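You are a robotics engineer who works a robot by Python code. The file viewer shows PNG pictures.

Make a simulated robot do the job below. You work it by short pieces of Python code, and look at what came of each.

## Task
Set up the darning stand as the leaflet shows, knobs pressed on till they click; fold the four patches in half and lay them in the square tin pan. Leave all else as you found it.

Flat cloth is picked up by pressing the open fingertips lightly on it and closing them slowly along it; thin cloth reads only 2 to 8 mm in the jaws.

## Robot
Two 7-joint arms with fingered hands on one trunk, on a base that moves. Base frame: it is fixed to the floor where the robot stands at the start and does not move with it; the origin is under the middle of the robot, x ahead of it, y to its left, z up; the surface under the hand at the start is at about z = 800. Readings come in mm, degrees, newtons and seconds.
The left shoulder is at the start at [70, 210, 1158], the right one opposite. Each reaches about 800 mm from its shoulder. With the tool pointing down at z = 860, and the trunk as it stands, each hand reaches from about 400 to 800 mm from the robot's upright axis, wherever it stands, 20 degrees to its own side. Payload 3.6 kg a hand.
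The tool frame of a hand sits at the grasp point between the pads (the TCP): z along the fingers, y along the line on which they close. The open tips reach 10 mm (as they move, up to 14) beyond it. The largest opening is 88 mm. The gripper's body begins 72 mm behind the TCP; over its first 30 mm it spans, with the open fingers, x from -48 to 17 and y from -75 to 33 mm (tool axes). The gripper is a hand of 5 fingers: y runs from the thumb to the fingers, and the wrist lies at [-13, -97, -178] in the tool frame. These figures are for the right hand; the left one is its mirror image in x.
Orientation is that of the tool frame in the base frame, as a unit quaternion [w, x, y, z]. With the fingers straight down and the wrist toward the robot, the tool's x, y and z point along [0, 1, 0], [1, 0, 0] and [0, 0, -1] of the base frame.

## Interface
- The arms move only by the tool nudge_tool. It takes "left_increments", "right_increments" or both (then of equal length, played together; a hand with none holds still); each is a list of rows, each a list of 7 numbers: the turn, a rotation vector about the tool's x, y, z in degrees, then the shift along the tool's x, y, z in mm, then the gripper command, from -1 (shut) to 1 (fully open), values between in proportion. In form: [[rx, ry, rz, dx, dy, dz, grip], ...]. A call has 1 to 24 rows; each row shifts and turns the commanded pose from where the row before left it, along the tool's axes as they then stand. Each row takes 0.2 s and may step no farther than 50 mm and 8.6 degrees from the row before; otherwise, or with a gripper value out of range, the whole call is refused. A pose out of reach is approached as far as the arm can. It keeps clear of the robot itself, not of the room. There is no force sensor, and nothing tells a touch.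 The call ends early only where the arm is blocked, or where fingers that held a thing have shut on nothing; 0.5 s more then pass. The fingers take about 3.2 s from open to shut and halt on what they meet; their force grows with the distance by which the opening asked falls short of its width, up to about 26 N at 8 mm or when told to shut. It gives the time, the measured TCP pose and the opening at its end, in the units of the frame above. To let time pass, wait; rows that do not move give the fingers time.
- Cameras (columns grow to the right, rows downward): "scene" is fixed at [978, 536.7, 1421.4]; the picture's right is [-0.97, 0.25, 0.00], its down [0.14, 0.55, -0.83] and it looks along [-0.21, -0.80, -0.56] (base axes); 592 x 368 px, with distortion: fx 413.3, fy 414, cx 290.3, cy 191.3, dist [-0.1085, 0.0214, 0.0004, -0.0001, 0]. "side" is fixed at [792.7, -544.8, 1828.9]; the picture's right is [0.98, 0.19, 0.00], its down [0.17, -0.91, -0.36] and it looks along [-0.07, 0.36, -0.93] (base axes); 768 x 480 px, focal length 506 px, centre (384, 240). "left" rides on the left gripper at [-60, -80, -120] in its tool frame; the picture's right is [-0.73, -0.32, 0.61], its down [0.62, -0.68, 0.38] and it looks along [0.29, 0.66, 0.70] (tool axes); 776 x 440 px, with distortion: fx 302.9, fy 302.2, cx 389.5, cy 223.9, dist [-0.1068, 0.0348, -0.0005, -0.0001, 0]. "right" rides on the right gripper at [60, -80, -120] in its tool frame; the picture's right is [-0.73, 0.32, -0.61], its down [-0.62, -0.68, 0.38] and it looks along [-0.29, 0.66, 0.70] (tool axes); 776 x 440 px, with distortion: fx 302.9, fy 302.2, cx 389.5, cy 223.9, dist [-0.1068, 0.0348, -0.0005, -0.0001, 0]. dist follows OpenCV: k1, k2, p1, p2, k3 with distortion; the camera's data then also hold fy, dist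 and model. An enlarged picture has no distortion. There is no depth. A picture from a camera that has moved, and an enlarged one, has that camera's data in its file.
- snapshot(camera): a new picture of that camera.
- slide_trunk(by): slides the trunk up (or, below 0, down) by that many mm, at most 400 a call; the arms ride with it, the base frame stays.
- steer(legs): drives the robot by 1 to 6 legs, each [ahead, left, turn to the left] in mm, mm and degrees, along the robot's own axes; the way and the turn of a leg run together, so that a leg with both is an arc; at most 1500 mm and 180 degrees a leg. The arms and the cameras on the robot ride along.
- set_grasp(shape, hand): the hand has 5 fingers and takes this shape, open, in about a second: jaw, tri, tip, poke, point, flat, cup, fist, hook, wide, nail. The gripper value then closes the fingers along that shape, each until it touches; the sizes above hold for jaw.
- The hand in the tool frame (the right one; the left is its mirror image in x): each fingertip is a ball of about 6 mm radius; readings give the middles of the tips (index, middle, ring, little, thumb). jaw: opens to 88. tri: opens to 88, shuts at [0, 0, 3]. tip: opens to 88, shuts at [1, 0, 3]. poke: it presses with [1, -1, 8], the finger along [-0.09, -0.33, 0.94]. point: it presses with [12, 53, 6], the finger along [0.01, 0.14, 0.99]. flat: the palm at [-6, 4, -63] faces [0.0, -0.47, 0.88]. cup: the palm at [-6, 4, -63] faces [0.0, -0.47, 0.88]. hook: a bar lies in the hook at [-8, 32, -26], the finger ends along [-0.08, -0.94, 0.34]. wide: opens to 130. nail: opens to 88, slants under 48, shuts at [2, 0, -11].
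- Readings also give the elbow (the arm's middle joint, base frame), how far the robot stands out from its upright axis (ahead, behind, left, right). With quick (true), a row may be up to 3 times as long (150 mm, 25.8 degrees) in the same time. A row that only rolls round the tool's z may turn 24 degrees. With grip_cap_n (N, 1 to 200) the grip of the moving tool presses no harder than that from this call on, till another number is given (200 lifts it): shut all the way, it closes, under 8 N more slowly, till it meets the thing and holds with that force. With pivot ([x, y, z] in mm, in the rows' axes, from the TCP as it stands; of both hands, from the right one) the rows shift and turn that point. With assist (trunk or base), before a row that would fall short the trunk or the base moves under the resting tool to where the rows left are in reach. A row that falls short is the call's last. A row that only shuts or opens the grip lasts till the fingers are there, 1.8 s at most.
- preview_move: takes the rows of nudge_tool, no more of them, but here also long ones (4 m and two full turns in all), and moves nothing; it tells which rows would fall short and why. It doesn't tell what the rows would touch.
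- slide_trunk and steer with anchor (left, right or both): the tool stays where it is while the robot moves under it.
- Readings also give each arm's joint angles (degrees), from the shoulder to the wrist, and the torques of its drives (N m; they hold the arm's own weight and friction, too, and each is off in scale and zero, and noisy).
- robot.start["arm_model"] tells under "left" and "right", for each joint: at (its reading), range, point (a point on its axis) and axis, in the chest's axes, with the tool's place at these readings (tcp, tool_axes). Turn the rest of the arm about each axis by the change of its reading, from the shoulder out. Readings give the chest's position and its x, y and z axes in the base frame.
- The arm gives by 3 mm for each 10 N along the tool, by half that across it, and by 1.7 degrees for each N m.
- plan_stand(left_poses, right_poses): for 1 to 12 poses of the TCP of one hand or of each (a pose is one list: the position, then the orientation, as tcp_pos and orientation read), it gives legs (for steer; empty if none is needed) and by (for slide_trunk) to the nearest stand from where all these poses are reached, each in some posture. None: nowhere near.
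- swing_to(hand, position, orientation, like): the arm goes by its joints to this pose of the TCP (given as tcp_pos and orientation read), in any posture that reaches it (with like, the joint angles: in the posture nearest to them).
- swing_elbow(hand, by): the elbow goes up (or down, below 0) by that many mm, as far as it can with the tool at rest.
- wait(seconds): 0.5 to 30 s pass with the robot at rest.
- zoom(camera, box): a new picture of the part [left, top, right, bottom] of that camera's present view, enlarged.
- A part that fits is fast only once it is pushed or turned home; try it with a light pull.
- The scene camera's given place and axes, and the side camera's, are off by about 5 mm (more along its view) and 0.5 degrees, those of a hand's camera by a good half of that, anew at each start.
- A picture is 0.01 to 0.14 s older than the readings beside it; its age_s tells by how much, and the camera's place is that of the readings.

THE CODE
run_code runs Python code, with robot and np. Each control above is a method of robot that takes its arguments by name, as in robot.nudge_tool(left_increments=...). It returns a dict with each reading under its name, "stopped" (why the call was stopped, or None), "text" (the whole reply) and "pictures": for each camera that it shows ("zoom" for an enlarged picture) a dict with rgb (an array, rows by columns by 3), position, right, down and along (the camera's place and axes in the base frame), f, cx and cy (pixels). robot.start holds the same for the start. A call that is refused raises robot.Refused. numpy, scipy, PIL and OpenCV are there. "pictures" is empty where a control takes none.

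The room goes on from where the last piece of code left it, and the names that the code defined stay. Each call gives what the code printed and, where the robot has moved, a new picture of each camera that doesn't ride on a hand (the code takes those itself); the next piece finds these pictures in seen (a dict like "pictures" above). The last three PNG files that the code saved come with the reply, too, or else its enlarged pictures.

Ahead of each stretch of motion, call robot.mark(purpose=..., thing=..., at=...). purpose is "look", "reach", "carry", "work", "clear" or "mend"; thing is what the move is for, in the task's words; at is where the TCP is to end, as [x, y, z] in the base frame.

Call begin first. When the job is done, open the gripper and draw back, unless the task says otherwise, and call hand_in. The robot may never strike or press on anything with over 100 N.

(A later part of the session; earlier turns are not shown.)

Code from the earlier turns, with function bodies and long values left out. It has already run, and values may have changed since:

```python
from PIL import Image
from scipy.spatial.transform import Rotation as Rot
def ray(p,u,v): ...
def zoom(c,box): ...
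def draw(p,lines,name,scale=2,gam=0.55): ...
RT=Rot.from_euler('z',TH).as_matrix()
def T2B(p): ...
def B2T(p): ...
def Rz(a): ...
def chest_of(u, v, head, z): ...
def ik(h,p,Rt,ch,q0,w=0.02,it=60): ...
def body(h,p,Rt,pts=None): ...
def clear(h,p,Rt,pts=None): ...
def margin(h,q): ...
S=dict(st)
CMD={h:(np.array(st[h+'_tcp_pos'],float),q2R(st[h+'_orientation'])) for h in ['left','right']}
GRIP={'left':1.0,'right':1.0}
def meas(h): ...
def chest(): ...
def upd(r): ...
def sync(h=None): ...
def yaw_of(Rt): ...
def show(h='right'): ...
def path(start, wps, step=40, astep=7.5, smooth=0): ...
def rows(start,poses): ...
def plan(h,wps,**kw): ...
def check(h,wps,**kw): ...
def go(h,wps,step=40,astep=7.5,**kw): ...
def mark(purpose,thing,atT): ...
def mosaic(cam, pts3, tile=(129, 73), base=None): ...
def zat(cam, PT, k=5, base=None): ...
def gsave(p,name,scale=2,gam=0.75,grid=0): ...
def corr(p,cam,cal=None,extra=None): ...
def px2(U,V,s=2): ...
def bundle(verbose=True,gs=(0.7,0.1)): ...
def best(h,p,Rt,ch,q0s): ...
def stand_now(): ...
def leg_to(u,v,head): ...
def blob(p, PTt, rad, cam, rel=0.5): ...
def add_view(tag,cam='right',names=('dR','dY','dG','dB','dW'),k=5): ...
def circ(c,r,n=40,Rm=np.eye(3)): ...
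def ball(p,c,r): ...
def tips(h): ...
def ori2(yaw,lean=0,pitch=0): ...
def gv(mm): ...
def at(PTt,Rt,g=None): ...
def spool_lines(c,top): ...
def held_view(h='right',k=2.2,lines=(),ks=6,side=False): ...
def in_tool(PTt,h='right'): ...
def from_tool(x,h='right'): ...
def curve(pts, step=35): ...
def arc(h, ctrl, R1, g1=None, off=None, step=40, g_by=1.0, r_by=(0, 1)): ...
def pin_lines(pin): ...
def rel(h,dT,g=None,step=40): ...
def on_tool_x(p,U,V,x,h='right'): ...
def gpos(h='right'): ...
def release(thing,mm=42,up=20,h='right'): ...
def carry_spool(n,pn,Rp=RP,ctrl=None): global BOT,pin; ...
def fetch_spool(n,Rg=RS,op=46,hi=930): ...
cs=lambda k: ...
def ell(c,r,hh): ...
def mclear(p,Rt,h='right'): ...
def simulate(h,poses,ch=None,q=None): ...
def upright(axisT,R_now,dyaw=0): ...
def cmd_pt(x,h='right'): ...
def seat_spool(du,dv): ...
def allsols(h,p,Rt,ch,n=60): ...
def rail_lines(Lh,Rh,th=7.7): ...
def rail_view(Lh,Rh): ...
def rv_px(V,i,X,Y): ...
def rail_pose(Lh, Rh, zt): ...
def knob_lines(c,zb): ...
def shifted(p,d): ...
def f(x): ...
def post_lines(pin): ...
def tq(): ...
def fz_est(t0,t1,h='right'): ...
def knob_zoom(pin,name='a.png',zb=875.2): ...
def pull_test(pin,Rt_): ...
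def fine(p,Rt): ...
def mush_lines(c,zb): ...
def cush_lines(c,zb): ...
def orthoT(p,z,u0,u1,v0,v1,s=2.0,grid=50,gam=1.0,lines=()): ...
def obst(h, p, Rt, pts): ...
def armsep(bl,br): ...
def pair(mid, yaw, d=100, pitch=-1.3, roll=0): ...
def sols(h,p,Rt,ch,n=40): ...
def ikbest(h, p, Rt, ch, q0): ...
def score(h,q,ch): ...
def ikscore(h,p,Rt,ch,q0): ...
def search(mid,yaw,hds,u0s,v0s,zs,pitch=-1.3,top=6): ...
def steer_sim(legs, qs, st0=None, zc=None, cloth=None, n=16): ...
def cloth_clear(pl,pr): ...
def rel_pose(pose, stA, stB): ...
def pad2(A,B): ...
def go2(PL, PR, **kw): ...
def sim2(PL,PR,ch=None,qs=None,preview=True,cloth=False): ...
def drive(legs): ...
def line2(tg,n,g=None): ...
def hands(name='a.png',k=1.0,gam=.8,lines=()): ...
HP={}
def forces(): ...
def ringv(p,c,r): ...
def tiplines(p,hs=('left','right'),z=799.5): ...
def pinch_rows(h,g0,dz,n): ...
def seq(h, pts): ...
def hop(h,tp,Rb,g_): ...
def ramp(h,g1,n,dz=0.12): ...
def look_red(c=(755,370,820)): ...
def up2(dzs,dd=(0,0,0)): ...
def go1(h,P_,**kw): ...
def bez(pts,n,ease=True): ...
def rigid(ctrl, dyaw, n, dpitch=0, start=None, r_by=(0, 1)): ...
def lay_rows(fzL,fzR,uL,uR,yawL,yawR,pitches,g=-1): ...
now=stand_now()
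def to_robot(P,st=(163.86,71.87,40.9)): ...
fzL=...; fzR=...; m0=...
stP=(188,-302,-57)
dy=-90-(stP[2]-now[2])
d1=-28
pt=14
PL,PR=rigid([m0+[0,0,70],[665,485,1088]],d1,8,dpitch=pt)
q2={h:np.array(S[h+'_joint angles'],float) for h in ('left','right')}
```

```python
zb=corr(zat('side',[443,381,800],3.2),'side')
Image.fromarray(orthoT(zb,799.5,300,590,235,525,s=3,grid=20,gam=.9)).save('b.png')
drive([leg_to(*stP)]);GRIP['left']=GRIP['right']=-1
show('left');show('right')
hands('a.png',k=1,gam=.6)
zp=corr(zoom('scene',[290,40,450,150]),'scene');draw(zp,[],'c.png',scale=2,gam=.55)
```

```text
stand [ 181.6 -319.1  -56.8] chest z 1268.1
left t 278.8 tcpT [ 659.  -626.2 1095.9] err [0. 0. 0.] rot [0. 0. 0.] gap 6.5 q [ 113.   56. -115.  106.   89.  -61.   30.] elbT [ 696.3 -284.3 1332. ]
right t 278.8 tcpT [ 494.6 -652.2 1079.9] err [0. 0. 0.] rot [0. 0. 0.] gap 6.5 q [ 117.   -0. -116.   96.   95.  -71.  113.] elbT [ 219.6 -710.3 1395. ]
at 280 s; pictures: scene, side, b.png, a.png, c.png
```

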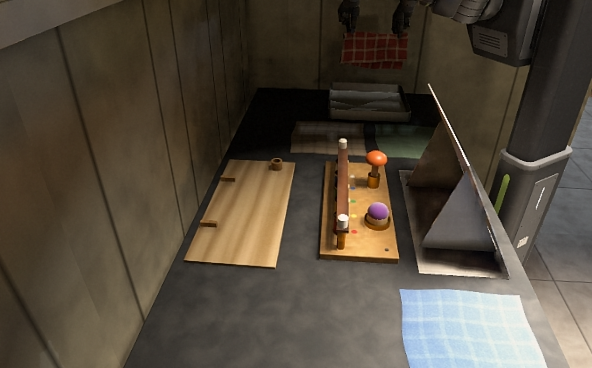

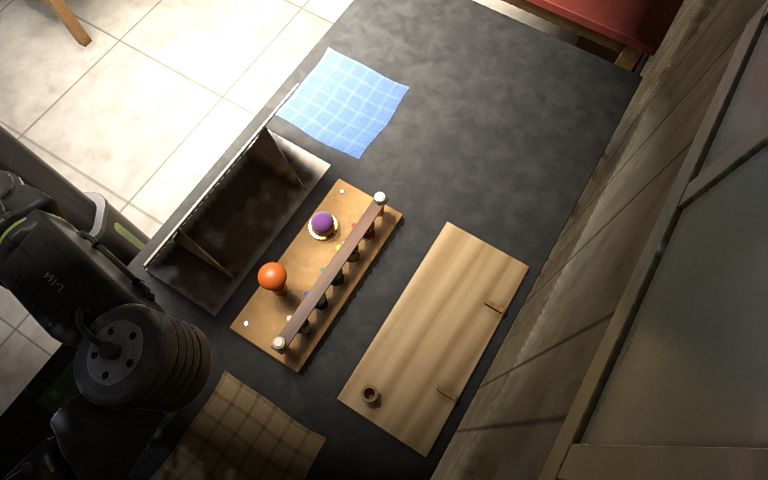

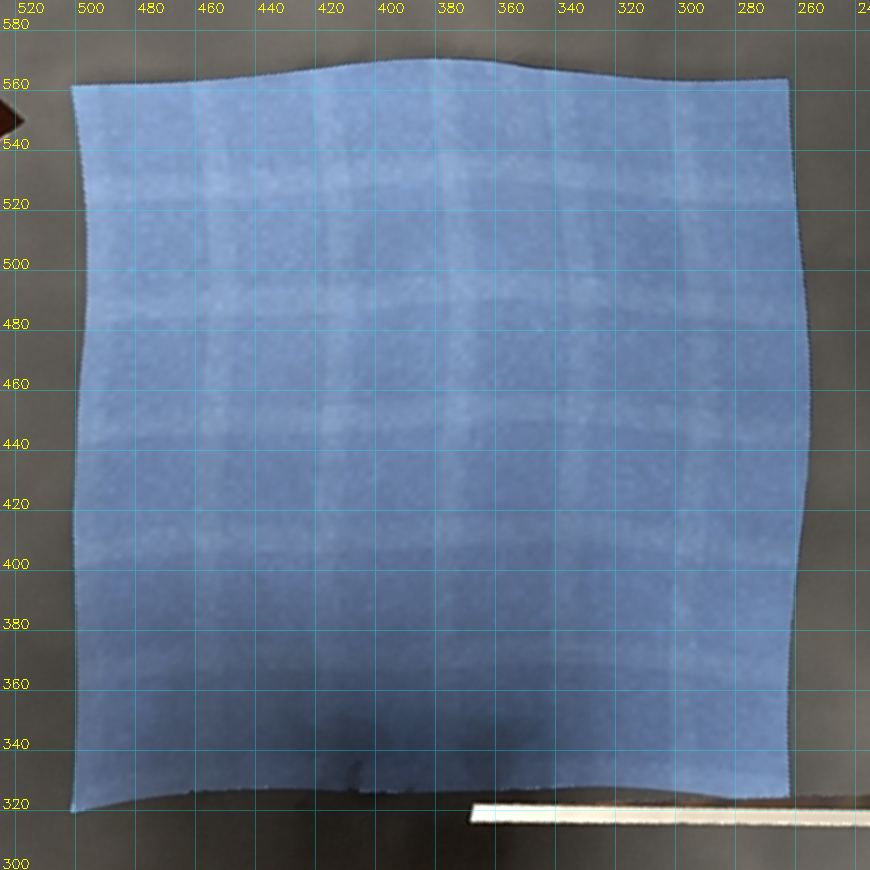

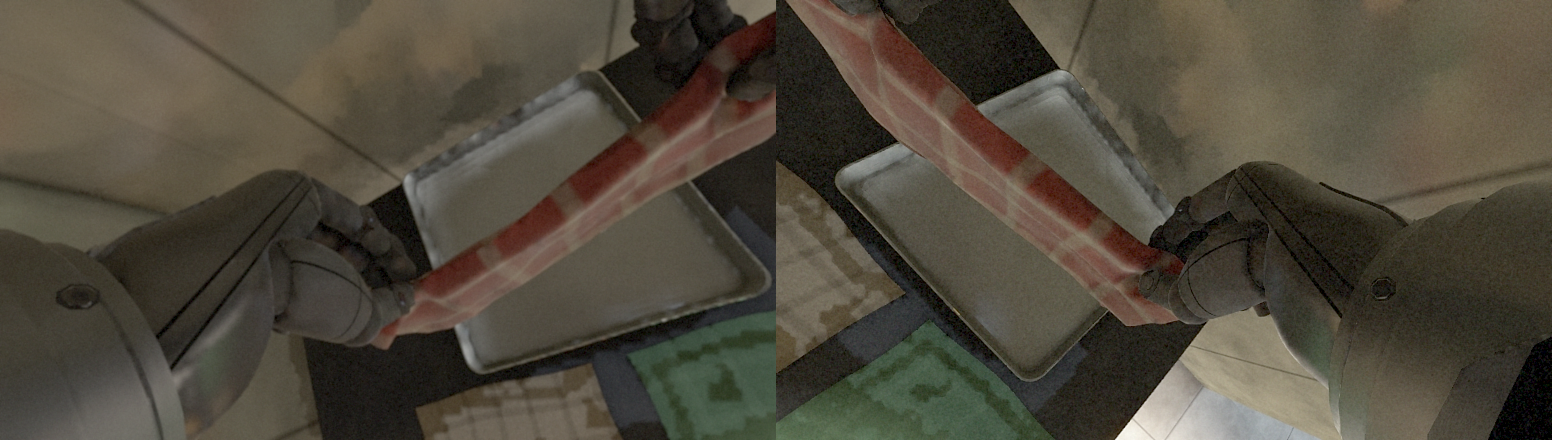

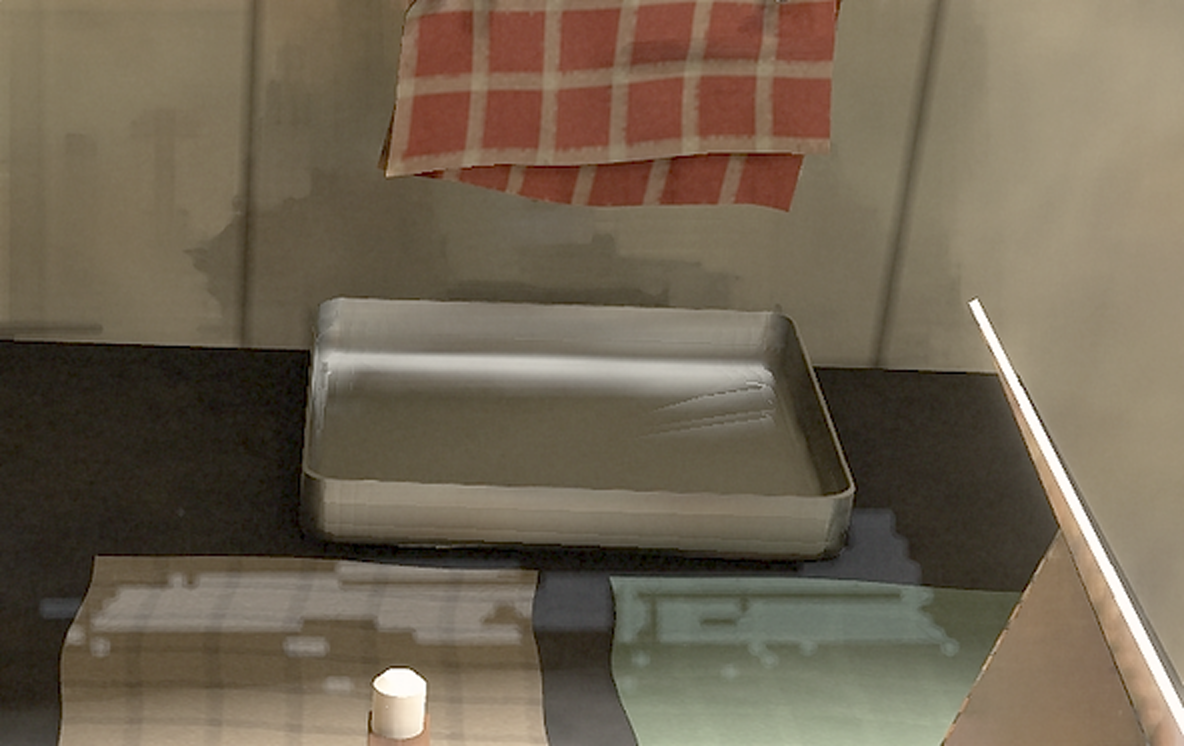

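```python
box_=lambda u0,u1,v0,v1,z_:np.array([[u0,v0,z_],[u1,v0,z_],[u1,v1,z_],[u0,v1,z_],[u0,v0,z_]],float)
ims=[orthoT(p_,838,400,760,-880,-510,s=1.6,grid=50,gam=.55,lines=[box_(429,729,-546,-842,838)]) for p_ in (HP['left'],HP['right'],zp)]
Image.fromarray(np.hstack(ims)).save('a.png')
zp2=corr(zoom('scene',[325,5,425,80]),'scene');draw(zp2,[],'b.png',scale=2,gam=.55)
def onv(p,U,V_,v_):
    d_=B2T(ray(p,U,V_)[0]);o=B2T(np.array(p['position']));return o+d_*(v_-o[1])/d_[1]
for nm,U,V_,v_ in [('top L',386,177,-610),('top R',830,153,-648),('bottom R',790,211,-650),('bottom mid',590,206,-640),('top mid',590,164,-632)]:
    print(nm,onv(zp,*px2(U,V_,2),v_))
```

```text
top L [ 691.6 -610.   984.3]
top R [ 453.9 -648.   991.7]
bottom R [ 470.1 -650.   959.3]
bottom mid [ 579.2 -640.   962.3]
top mid [ 582.3 -632.   987.4]
at 280 s; pictures: a.png, b.png
```

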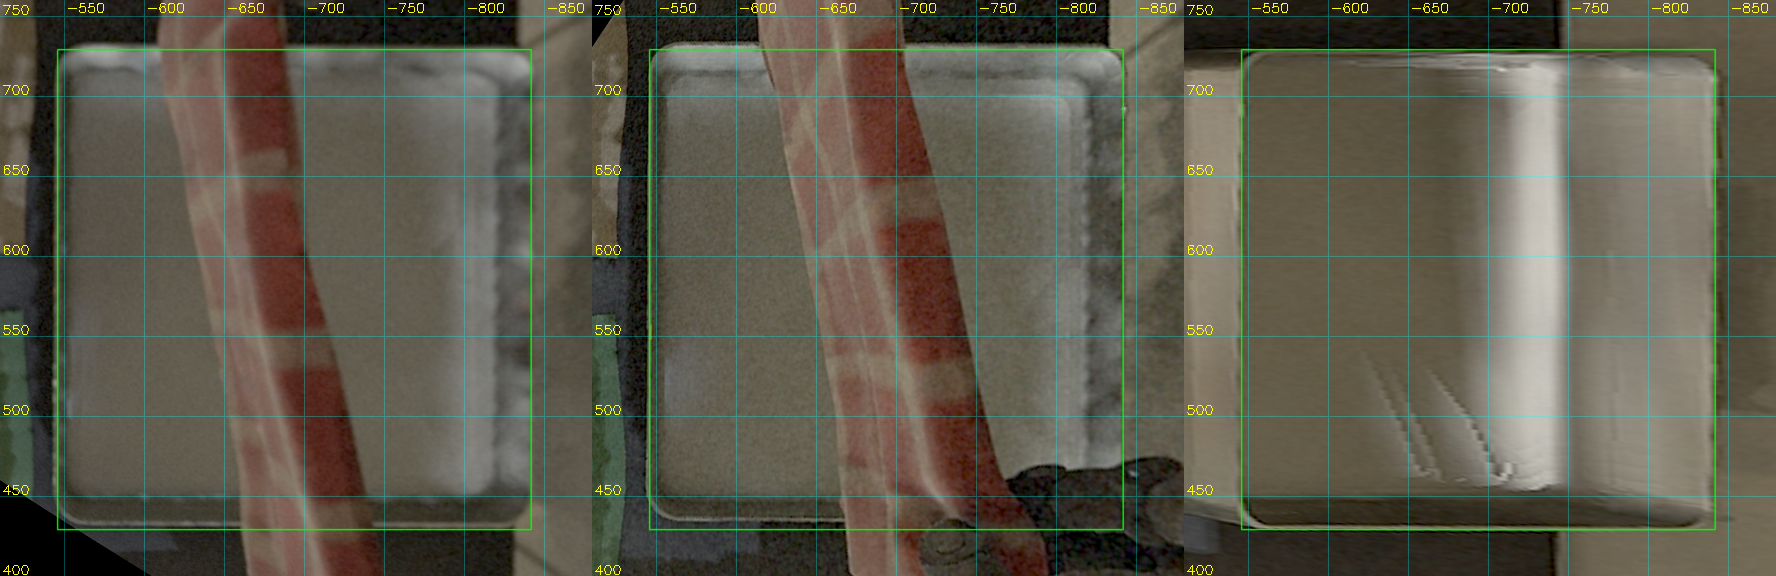

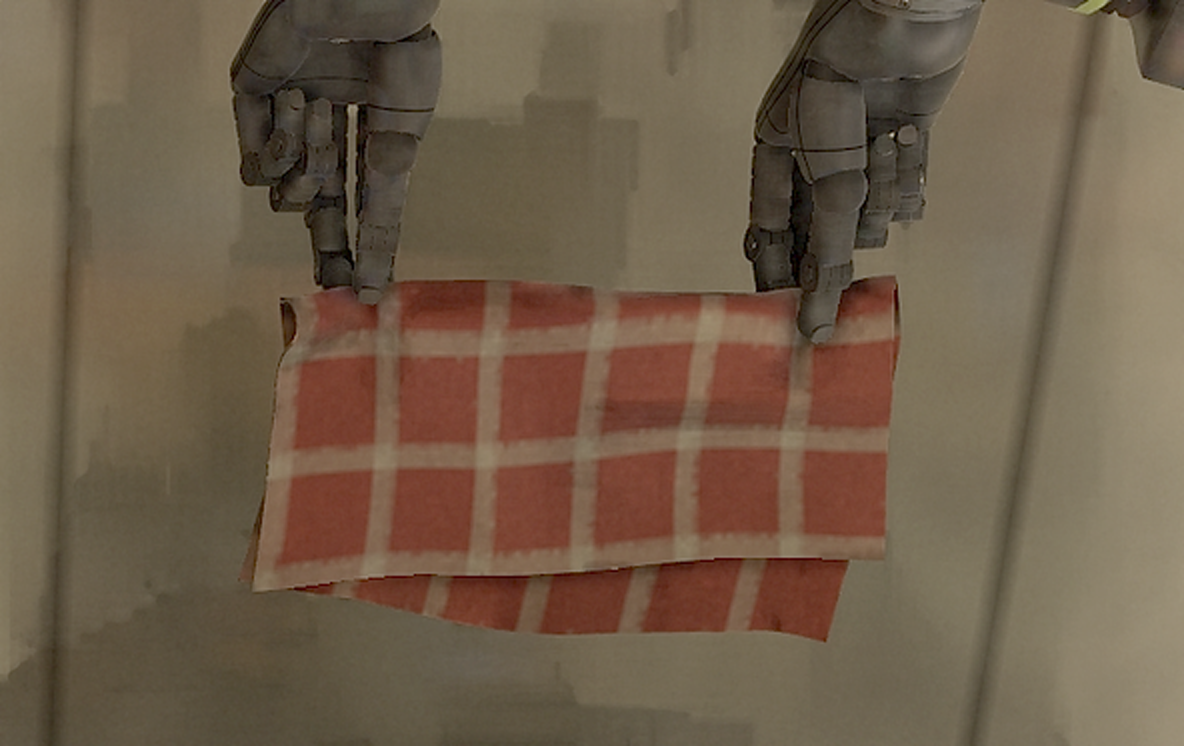

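```python
def poly(h,pts):
    # pts: (u,v,z,yaw,pitch,rows)
    return seq(h,[([u_,v_,z_],0 if GRIP[h]==-1 else (GRIP[h]+1)*44,n,ori2(yw,0,pt_)) for u_,v_,z_,yw,pt_,n in pts])
for h in ('left','right'):
    Rt=RT.T@CMD[h][1];print(h,'yaw',np.degrees(np.arctan2(-Rt[0,0],Rt[1,0])),'pitch',np.degrees(np.arcsin(-Rt[2,1])))
PL=poly('left',[(661,-626,1075,-79,14,1),(665,-627,1000,-84,12,2),(666,-629,945,-88,10,2),(666,-633,925,-89,10,2),(666,-641,912,-89,10,2),(666,-655,904,-89,10,2)])
PR=poly('right',[(496.5,-652,1059,-79,16,1),(501,-651,984,-84,14,2),(502,-651,929,-88,12,2),(501.5,-655,912,-89,12,2),(501,-658,899,-89,12,2),(500.5,-661,888,-89,12,2)])
_=sim2(PL,PR)
r=go2(PL,PR,grip_cap_n=8)
def look_pan(gam=.55,box=(315,55,425,130)):
    hands('a.png',k=1,gam=gam)
    zp=corr(zoom('scene',list(box)),'scene');draw(zp,[],'b.png',scale=2,gam=gam);return zp
zp=look_pan()
```

```text
left yaw -77.2941973709285 pitch 14.053541004554553
right yaw -77.19913570316739 pitch 16.374544552903114
11 rows err 0.0 sep -8 cloth 
   left margin,easel,wall,stand [ 23. 158. 116. 293.] q [  89.   46. -120.   90.   79.  -33.   19.] elbow [ 696. -340. 1247.]
   right margin,easel,wall,stand [ 10. 337.  79. 385.] q [  95.  -13. -134.   82.   80.  -62.  134.] elbow [ 284. -688. 1275.]
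every row is in reach
left fingertips at the last pose, as now bent (base frame): [[380.0, -855.0, 901.0], [395.0, -857.0, 901.0], [407.0, -861.0, 959.0], [416.0, -865.0, 963.0], [389.0, -847.0, 904.0]]
right fingertips at the last pose, as now bent (base frame): [[237.0, -806.0, 884.0], [224.0, -798.0, 885.0], [211.0, -795.0, 943.0], [202.0, -792.0, 947.0], [235.0, -793.0, 888.0]]
left t 282.6 tcpT [ 666.3 -655.4  904. ] err [ 0.3 -0.4  0. ] rot [-0.3  0.2  0.3] gap 6.5 q [  89.   47. -120.   90.   78.  -32.   20.] elbT [ 694.1 -337.5 1249. ]
right t 282.6 tcpT [ 500.8 -660.9  888.1] err [0.3 0.1 0.1] rot [-0.1 -0.3  0.1] gap 6.5 q [  79.   -3. -113.   82.   60.  -81.  127.] elbT [ 241.7 -718.  1201. ]
at 283 s; pictures: scene, side, a.png, b.png
```

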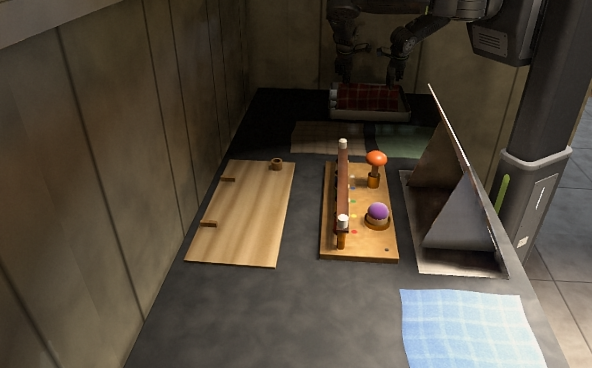

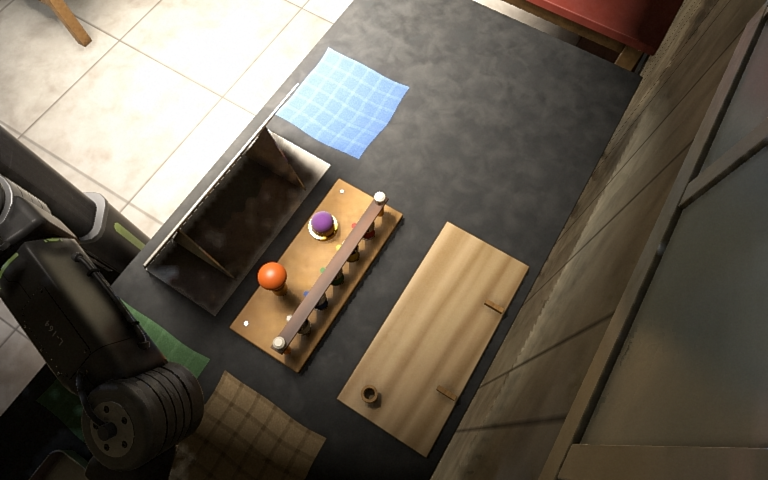

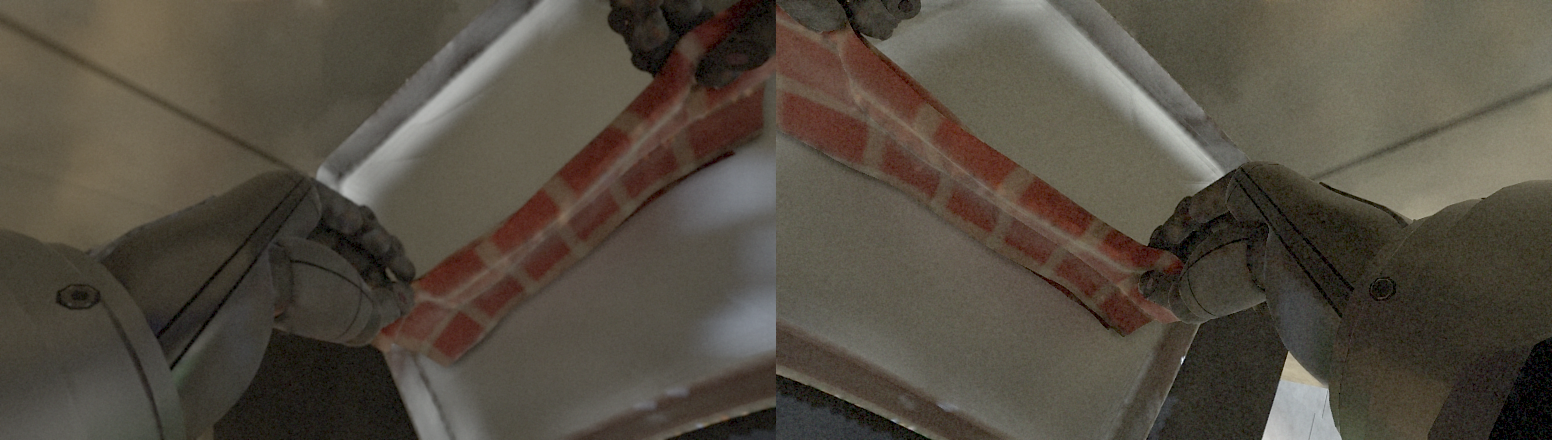

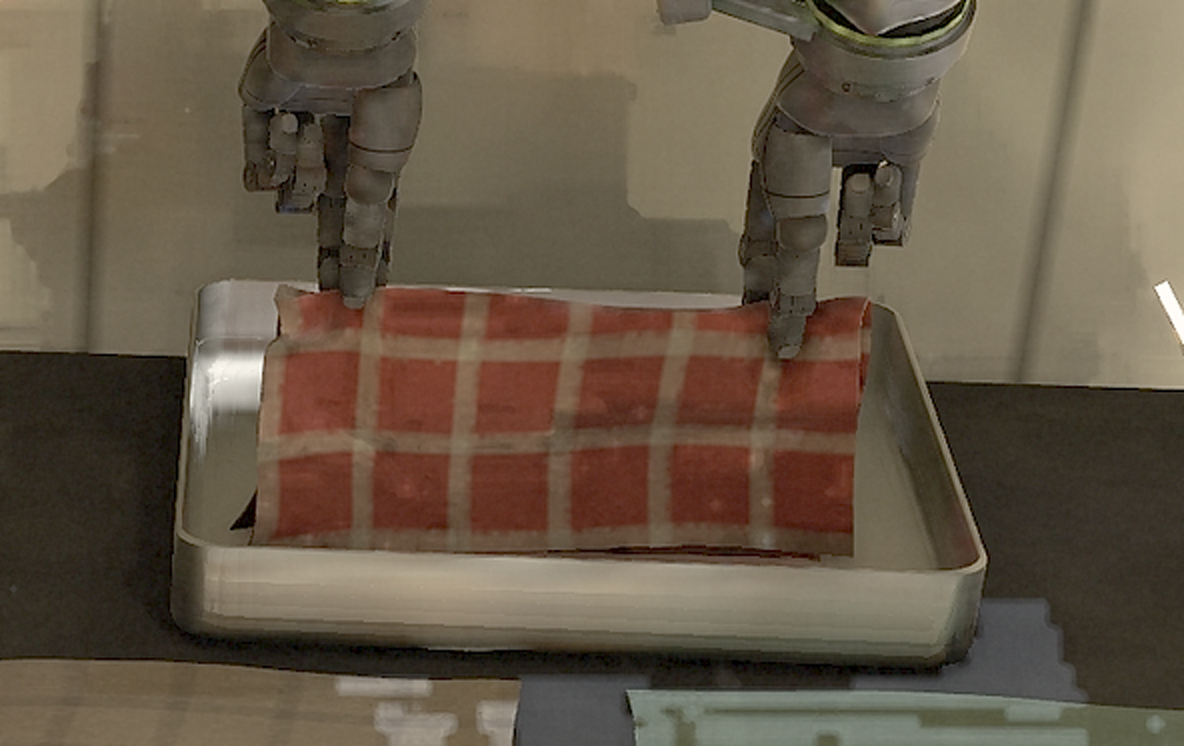

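```python
def pan_ortho(z_=803,name='a.png',gam=.5,extra=(),s=2.2):
    for h in ('left','right'): HP[h]=corr(robot.snapshot(camera=h)['pictures'][h],h)
    ims=[orthoT(p_,z_,410,750,-860,-530,s=s,grid=20,gam=gam,lines=[box_(431,731,-546,-842,838)]) for p_ in (HP['left'],HP['right'],*extra)]
    Image.fromarray(np.hstack(ims)).save(name)
pan_ortho()
```

```text
at 283 s; pictures: a.png
```

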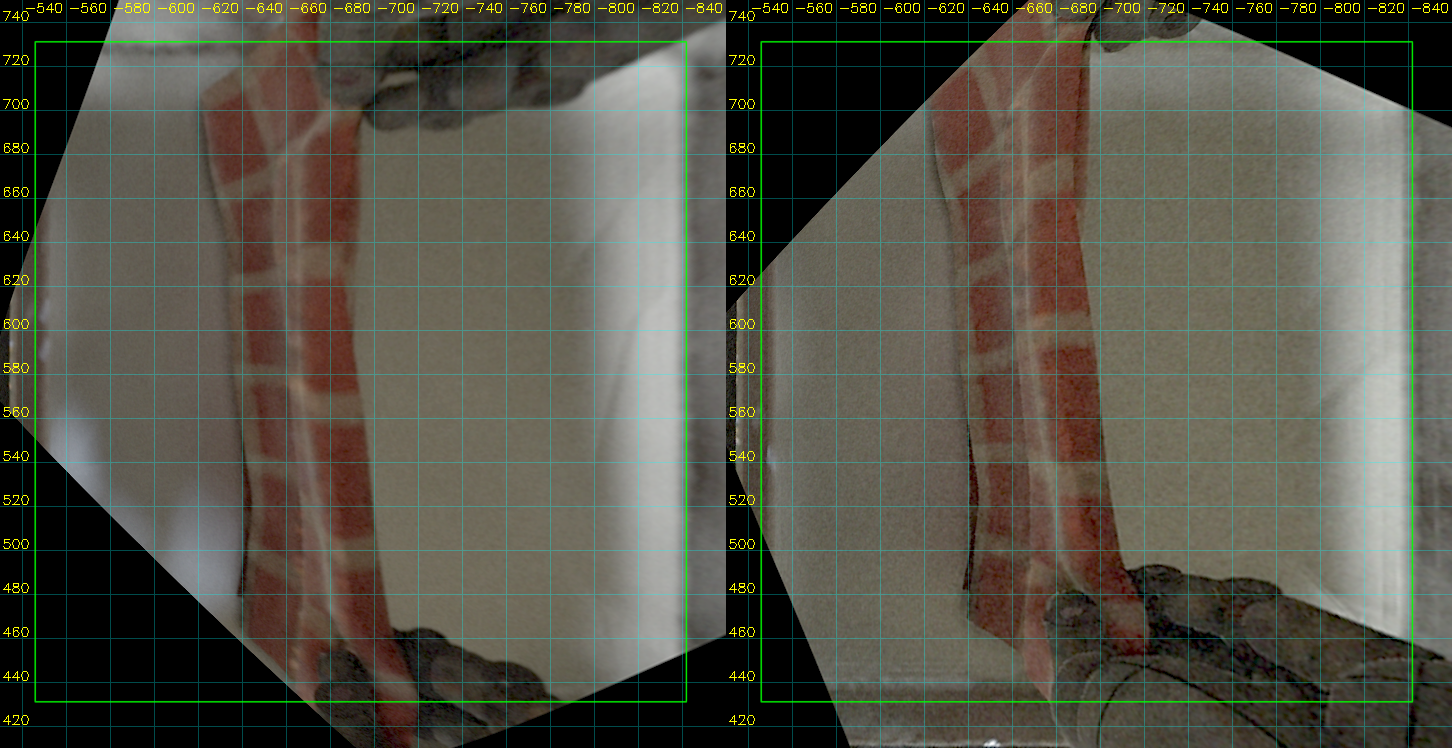

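```python
PL=poly('left',[(666,-690,882,-89,12,3),(665.5,-722,852,-86,14,3),(665,-744,827,-84,15,3),(665,-752,817,-83,15,2)])
PR=poly('right',[(501,-678,868,-89,14,3),(501.5,-700,846,-86,16,3),(502,-719,825,-84,17,3),(502,-727,816,-83,17,2)])
_=sim2(PL,PR)
r=go2(PL,PR,grip_cap_n=8)
zp=look_pan();pan_ortho(805,'c.png')
```

```text
11 rows err 0.0 sep -9 cloth 
   left margin,easel,wall,stand [ 27. 151.  20. 277.] q [  72.   18. -112.   42.   99.  -37.   -1.] elbow [ 610. -459. 1162.]
   right margin,easel,wall,stand [  2. 350.  41. 391.] q [  72.   -1. -115.   62.   62.  -64.  105.] elbow [ 232. -712. 1161.]
every row is in reach
left fingertips at the last pose, as now bent (base frame): [[345.0, -946.0, 813.0], [360.0, -947.0, 814.0], [372.0, -955.0, 871.0], [381.0, -958.0, 875.0], [353.0, -937.0, 818.0]]
right fingertips at the last pose, as now bent (base frame): [[216.0, -867.0, 812.0], [202.0, -861.0, 812.0], [188.0, -865.0, 870.0], [178.0, -863.0, 874.0], [213.0, -855.0, 816.0]]
left t 285.4 tcpT [ 664.8 -752.7  816.7] err [-0.2 -0.7 -0.3] rot [ 0.2  0.  -0.1] gap 6.5 q [  71.   19. -110.   44.   96.  -37.    0.] elbT [ 610.7 -455.9 1163. ]
right t 285.4 tcpT [ 502.8 -727.1  816.5] err [ 0.8 -0.1  0.5] rot [ 0. -0. -0.] gap 6.5 q [  70.   -1. -112.   62.   59.  -66.  105.] elbT [ 226.6 -711.9 1156. ]
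at 285 s; pictures: scene, side, a.png, b.png, c.png
```

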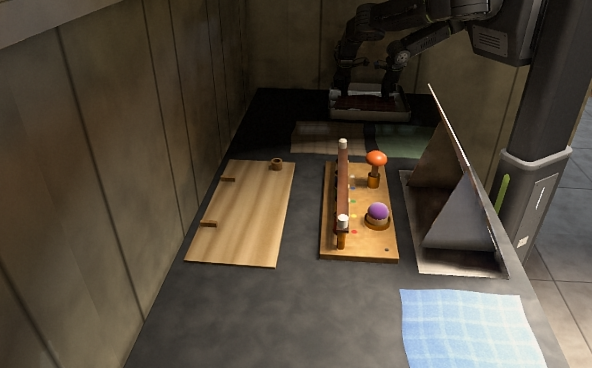

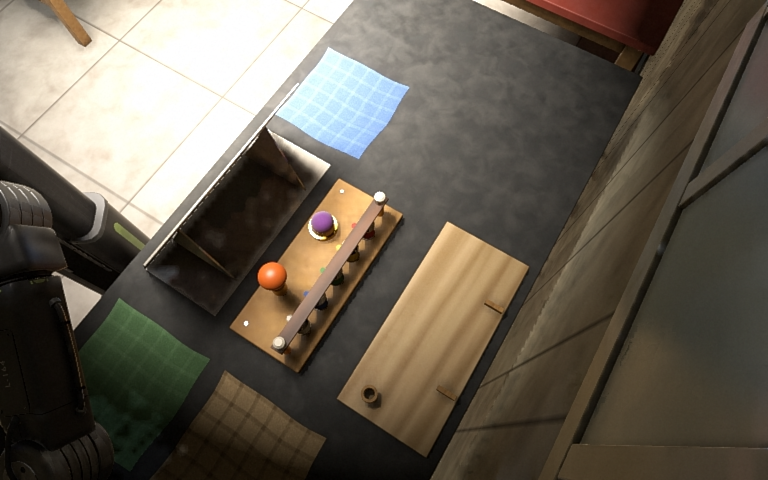

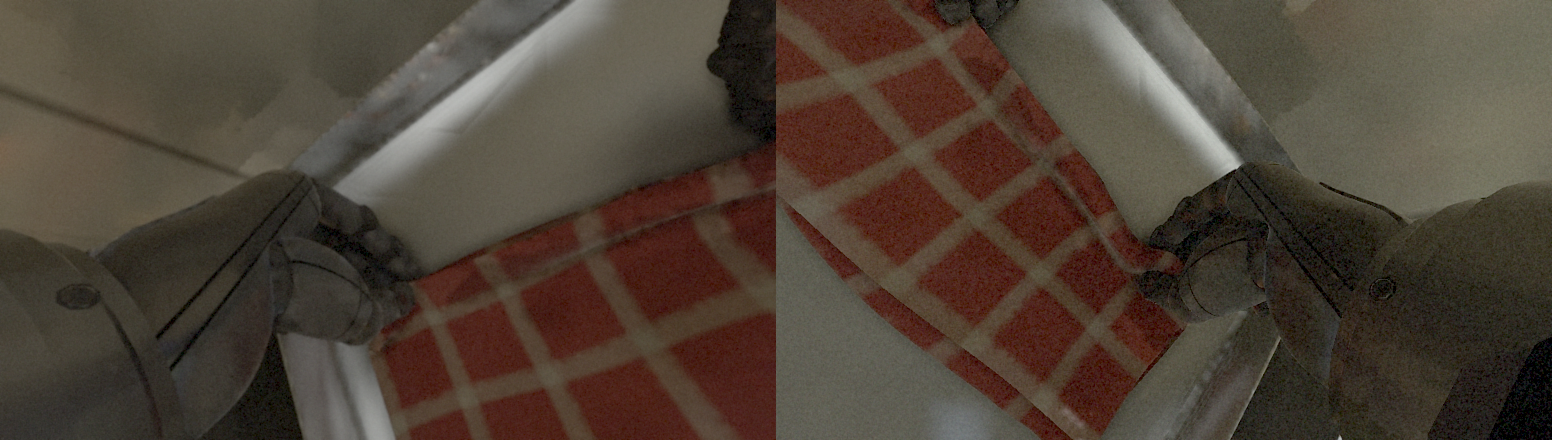

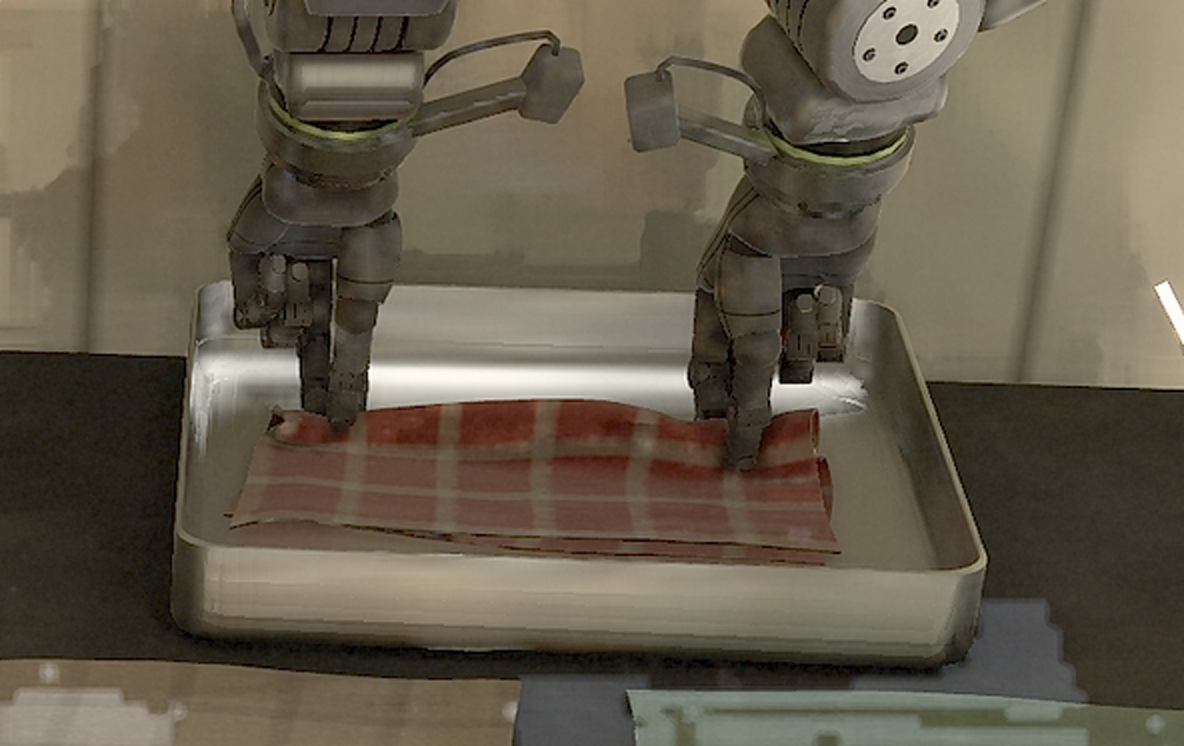

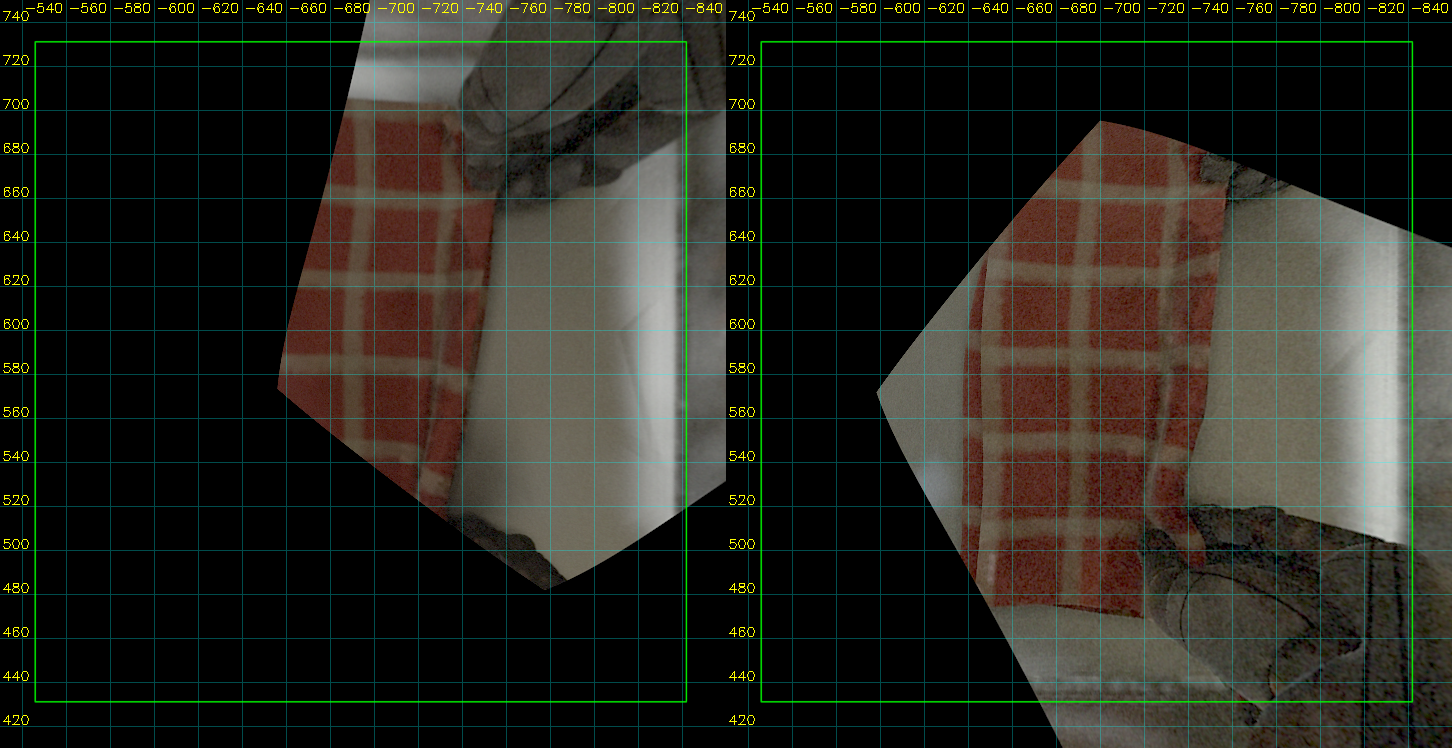

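```python
mark('clear','red patch',[502,-715,900])
def letgo(h,g_=26,zs=(0.3,0.6,1,2,4,10,22,40,60,80),back=12):
    p0,Ra=CMD[h];gs=[6,11,16,21,g_]+[g_]*(len(zs)-5)
    return [(p0+T2B([0,back*max(0,z_-22)/58,z_]),Ra,gv(x)) for z_,x in zip(zs,gs)]
PL,PR=letgo('left'),letgo('right')
_=sim2(PL,PR,preview=False)
r=go2(PL,PR,grip_cap_n=8)
zp=look_pan();pan_ortho(805,'c.png')
```

```text
10 rows err 0.0 sep 0 cloth 
   left margin,easel,wall,stand [ 33. 151.  20. 276.] q [  83.   28. -114.   64.   92.  -42.   12.] elbow [ 653. -429. 1222.]
   right margin,easel,wall,stand [  6. 416.  41. 447.] q [  79.    3. -108.   76.   63.  -75.  109.] elbow [ 219. -738. 1201.]
left t 288.5 tcpT [ 665.3 -740.1  896.9] err [ 0.3 -0.1 -0.1] rot [-0.  -0.1 -0.1] gap 25.9 q [  84.   28. -115.   65.   92.  -41.   13.] elbT [ 651.6 -428.5 1227. ]
right t 288.5 tcpT [ 502.2 -714.5  896.2] err [0.2 0.5 0.2] rot [-0.2 -0.1 -0. ] gap 27.0 q [  81.    3. -111.   77.   65.  -73.  110.] elbT [ 220.  -736.9 1211. ]
at 288 s; pictures: scene, side, a.png, b.png, c.png
```

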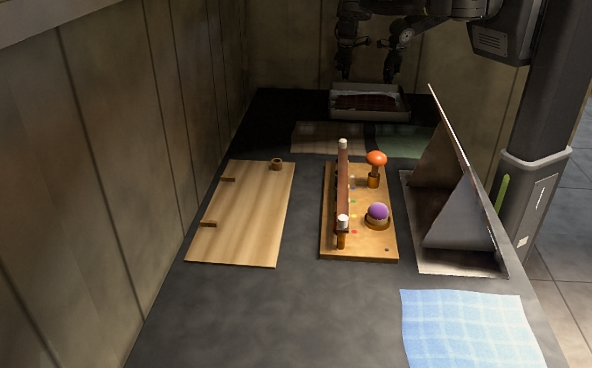

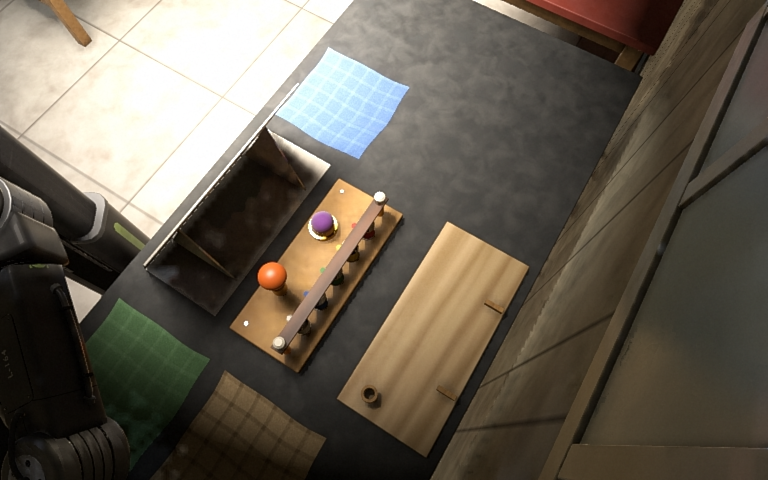

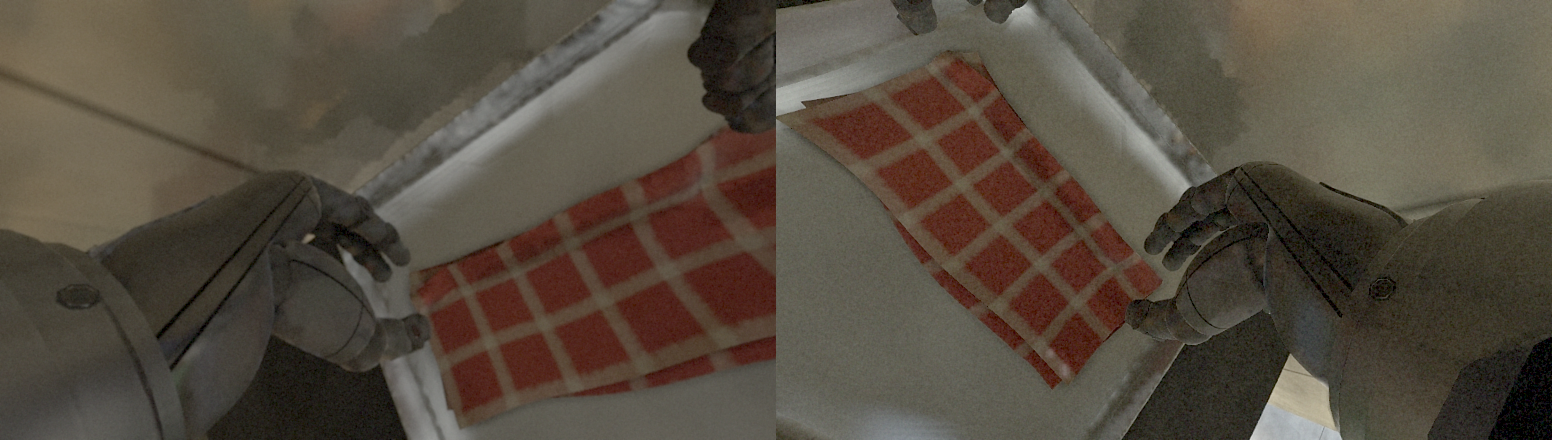

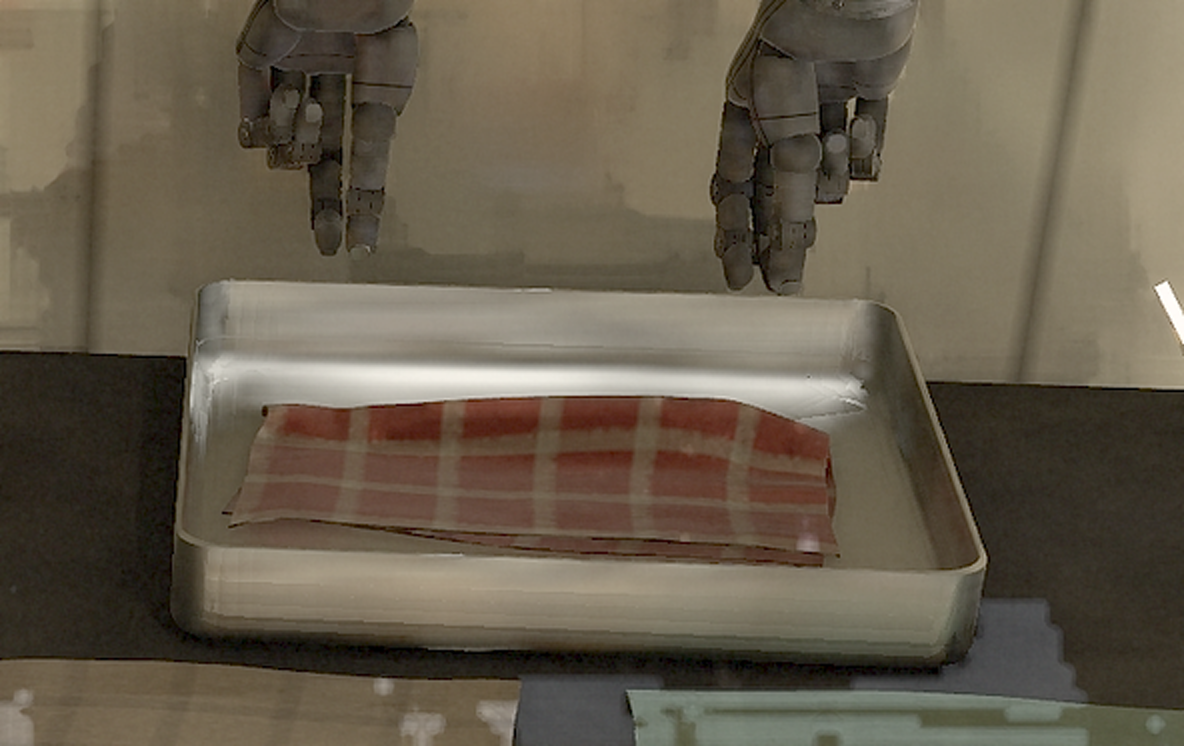

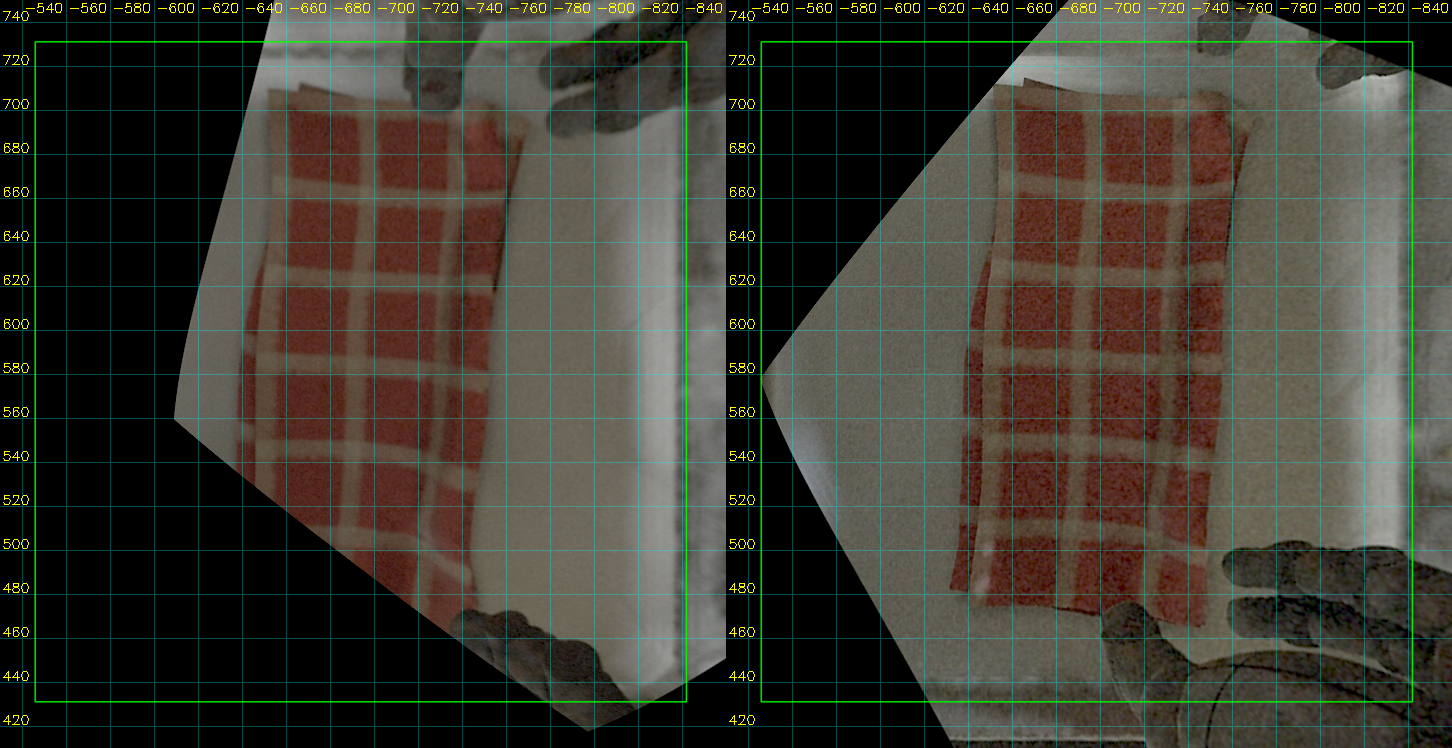

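```python
def approach(tg,g_,n,start=None,zmid=900):
    # both hands on a curve to the two pinch poses, coming down steeply at the end
    st=start or CMD;out={}
    for h in tg:
        a_=B2T(st[h][0]);b_=B2T(tg[h][0]);c_,e=bez([a_,[*(a_[:2]*.3+b_[:2]*.7),max(zmid,a_[2])],[b_[0],b_[1],b_[2]+70],b_],n)
        rv=Rot.from_matrix(st[h][1].T@tg[h][1]).as_rotvec();g0=GRIP[h]
        out[h]=[(T2B(x),st[h][1]@Rot.from_rotvec(rv*min(1,(i+1)/(n-1))).as_matrix(),g0+(gv(g_)-g0)*min(1,(i+1)/(n-1))) for i,x in enumerate(c_)]
    return out['left'],out['right']
now=stand_now();q2={h:np.array(S[h+'_joint angles'],float) for h in ('left','right')}
tg=pair([710,-404,822],0,d=86,pitch=0)
for stB in [(170,-330,-15),(180,-350,-18),(165,-360,-10)]:
    print(stB,steer_sim([leg_to(*stB)],q2))
    st={h:rel_pose(CMD[h],now,stB) for h in CMD}
    PL,PR=approach(tg,72,9,st);_=sim2(PL,PR,chest_of(*stB,1268),q2)
```

```text
(170, -330, -15) ({'left': [126.0, 58.0, 89.0], 'right': [190.0, 53.0, 150.0]}, 1000000000, 'umax', 181, array([ 170., -330.,  -15.]))
9 rows err 0.0 sep -27 cloth 
   left margin,easel,wall,stand [ 20.  74. 440.  62.] q [  75.   31. -122.   94.   27.  -60.  113.] elbow [ 579.  -79. 1183.]
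   right margin,easel,wall,stand [ 11. 201. 116. 155.] q [  76.   13. -122.   75.   35.  -39.   88.] elbow [ 451. -667. 1179.]
(180, -350, -18) ({'left': [129.0, 55.0, 140.0], 'right': [228.0, 52.0, 187.0]}, 1000000000, 'umax', 181, array([ 180., -350.,  -18.]))
9 rows err 0.0 sep -29 cloth 
   left margin,easel,wall,stand [ 18.  80. 431.  62.] q [  74.   39. -122.  100.   23.  -62.  115.] elbow [ 592.  -80. 1185.]
   right margin,easel,wall,stand [ 11. 234. 109. 187.] q [  75.    7. -123.   73.   36.  -41.   89.] elbow [ 455. -674. 1177.]
(165, -360, -10) ({'left': [124.0, 59.0, 64.0], 'right': [182.0, 52.0, 139.0]}, 1000000000, 'umax', 180, array([ 165., -360.,  -10.]))
9 rows err 0.0 sep -24 cloth 
   left margin,easel,wall,stand [ 22.  62. 440.  62.] q [  75.   29. -121.   91.   27.  -57.  109.] elbow [ 553.  -84. 1181.]
   right margin,easel,wall,stand [ 11. 193. 101. 146.] q [  76.   15. -123.   78.   33.  -43.   94.] elbow [ 471. -683. 1182.]
at 288 s; pictures: none, as the robot has not moved
```

```python
def bar(tg,ctrl,n,g_=None,start=None,bulge=0,by=1.0):
    # from the present two poses to tg, as a turning bar; ctrl: inner control points of the middle
    st=start or CMD
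    def dec(s_):
        m=(s_['left'][0]+s_['right'][0])/2;x=s_['left'][0]-m;a_=np.degrees(np.arctan2(x[1],x[0]));return m,a_,np.hypot(x[0],x[1]),x[2],{h:Rz(-a_)@s_[h][1] for h in ('left','right')}
    m0,a0,d0,z0,Q0=dec(st);m1,a1,d1,z1,Q1=dec(tg);da=(a1-a0+180)%360-180
    c_,e=bez([B2T(m0)]+list(ctrl)+[B2T(m1)],n);out={'left':[],'right':[]}
    for x,t in zip(c_,e):
        t=min(1,t/by);a_=a0+da*t;d_=d0+(d1-d0)*t+bulge*np.sin(np.pi*t);o=Rz(a_)@np.array([d_,0,z0+(z1-z0)*t])
        for h,sg in (('left',1),('right',-1)):
            rv=Rot.from_matrix(Q0[h].T@Q1[h]).as_rotvec();g0=GRIP[h];g1=g0 if g_ is None else gv(g_)
            out[h].append((T2B(x)+sg*o,Rz(a_)@Q0[h]@Rot.from_rotvec(rv*t).as_matrix(),g0+(g1-g0)*t))
    return out['left'],out['right']
stB=(172,-335,-15);st={h:rel_pose(CMD[h],now,stB) for h in CMD}
PL,PR=bar(tg,[[720,-395,910],[710,-404,885]],9,72,st,bulge=5,by=.9);_=sim2(PL,PR,chest_of(*stB,1268),q2)
print(steer_sim([leg_to(*stB)],q2))
mark('reach','brown patch',[710,-490,809])
drive([leg_to(*stB)]);GRIP['left']=GRIP['right']=gv(26)
for h in ('left','right'): HP[h]=corr(robot.snapshot(camera=h)['pictures'][h],h)
Image.fromarray(np.hstack([orthoT(HP[h],800,570,870,-550,-250,s=2.4,grid=20,gam=.55) for h in ('left','right')])).save('a.png')
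```

```text
9 rows err 0.0 sep -4 cloth 
   left margin,easel,wall,stand [ 19.  74. 440.  62.] q [  75.   32. -121.   95.   26.  -61.  113.] elbow [ 579.  -79. 1182.]
   right margin,easel,wall,stand [  9. 202. 109. 159.] q [  76.   12. -123.   75.   35.  -40.   90.] elbow [ 455. -670. 1181.]
({'left': [126.0, 58.0, 94.0], 'right': [195.0, 53.0, 153.0]}, 1000000000, 'umax', 181, array([ 172., -335.,  -15.]))
stand [ 172.8 -340.1  -15.2] chest z 1267.8
at 291 s; pictures: scene, side, a.png
```

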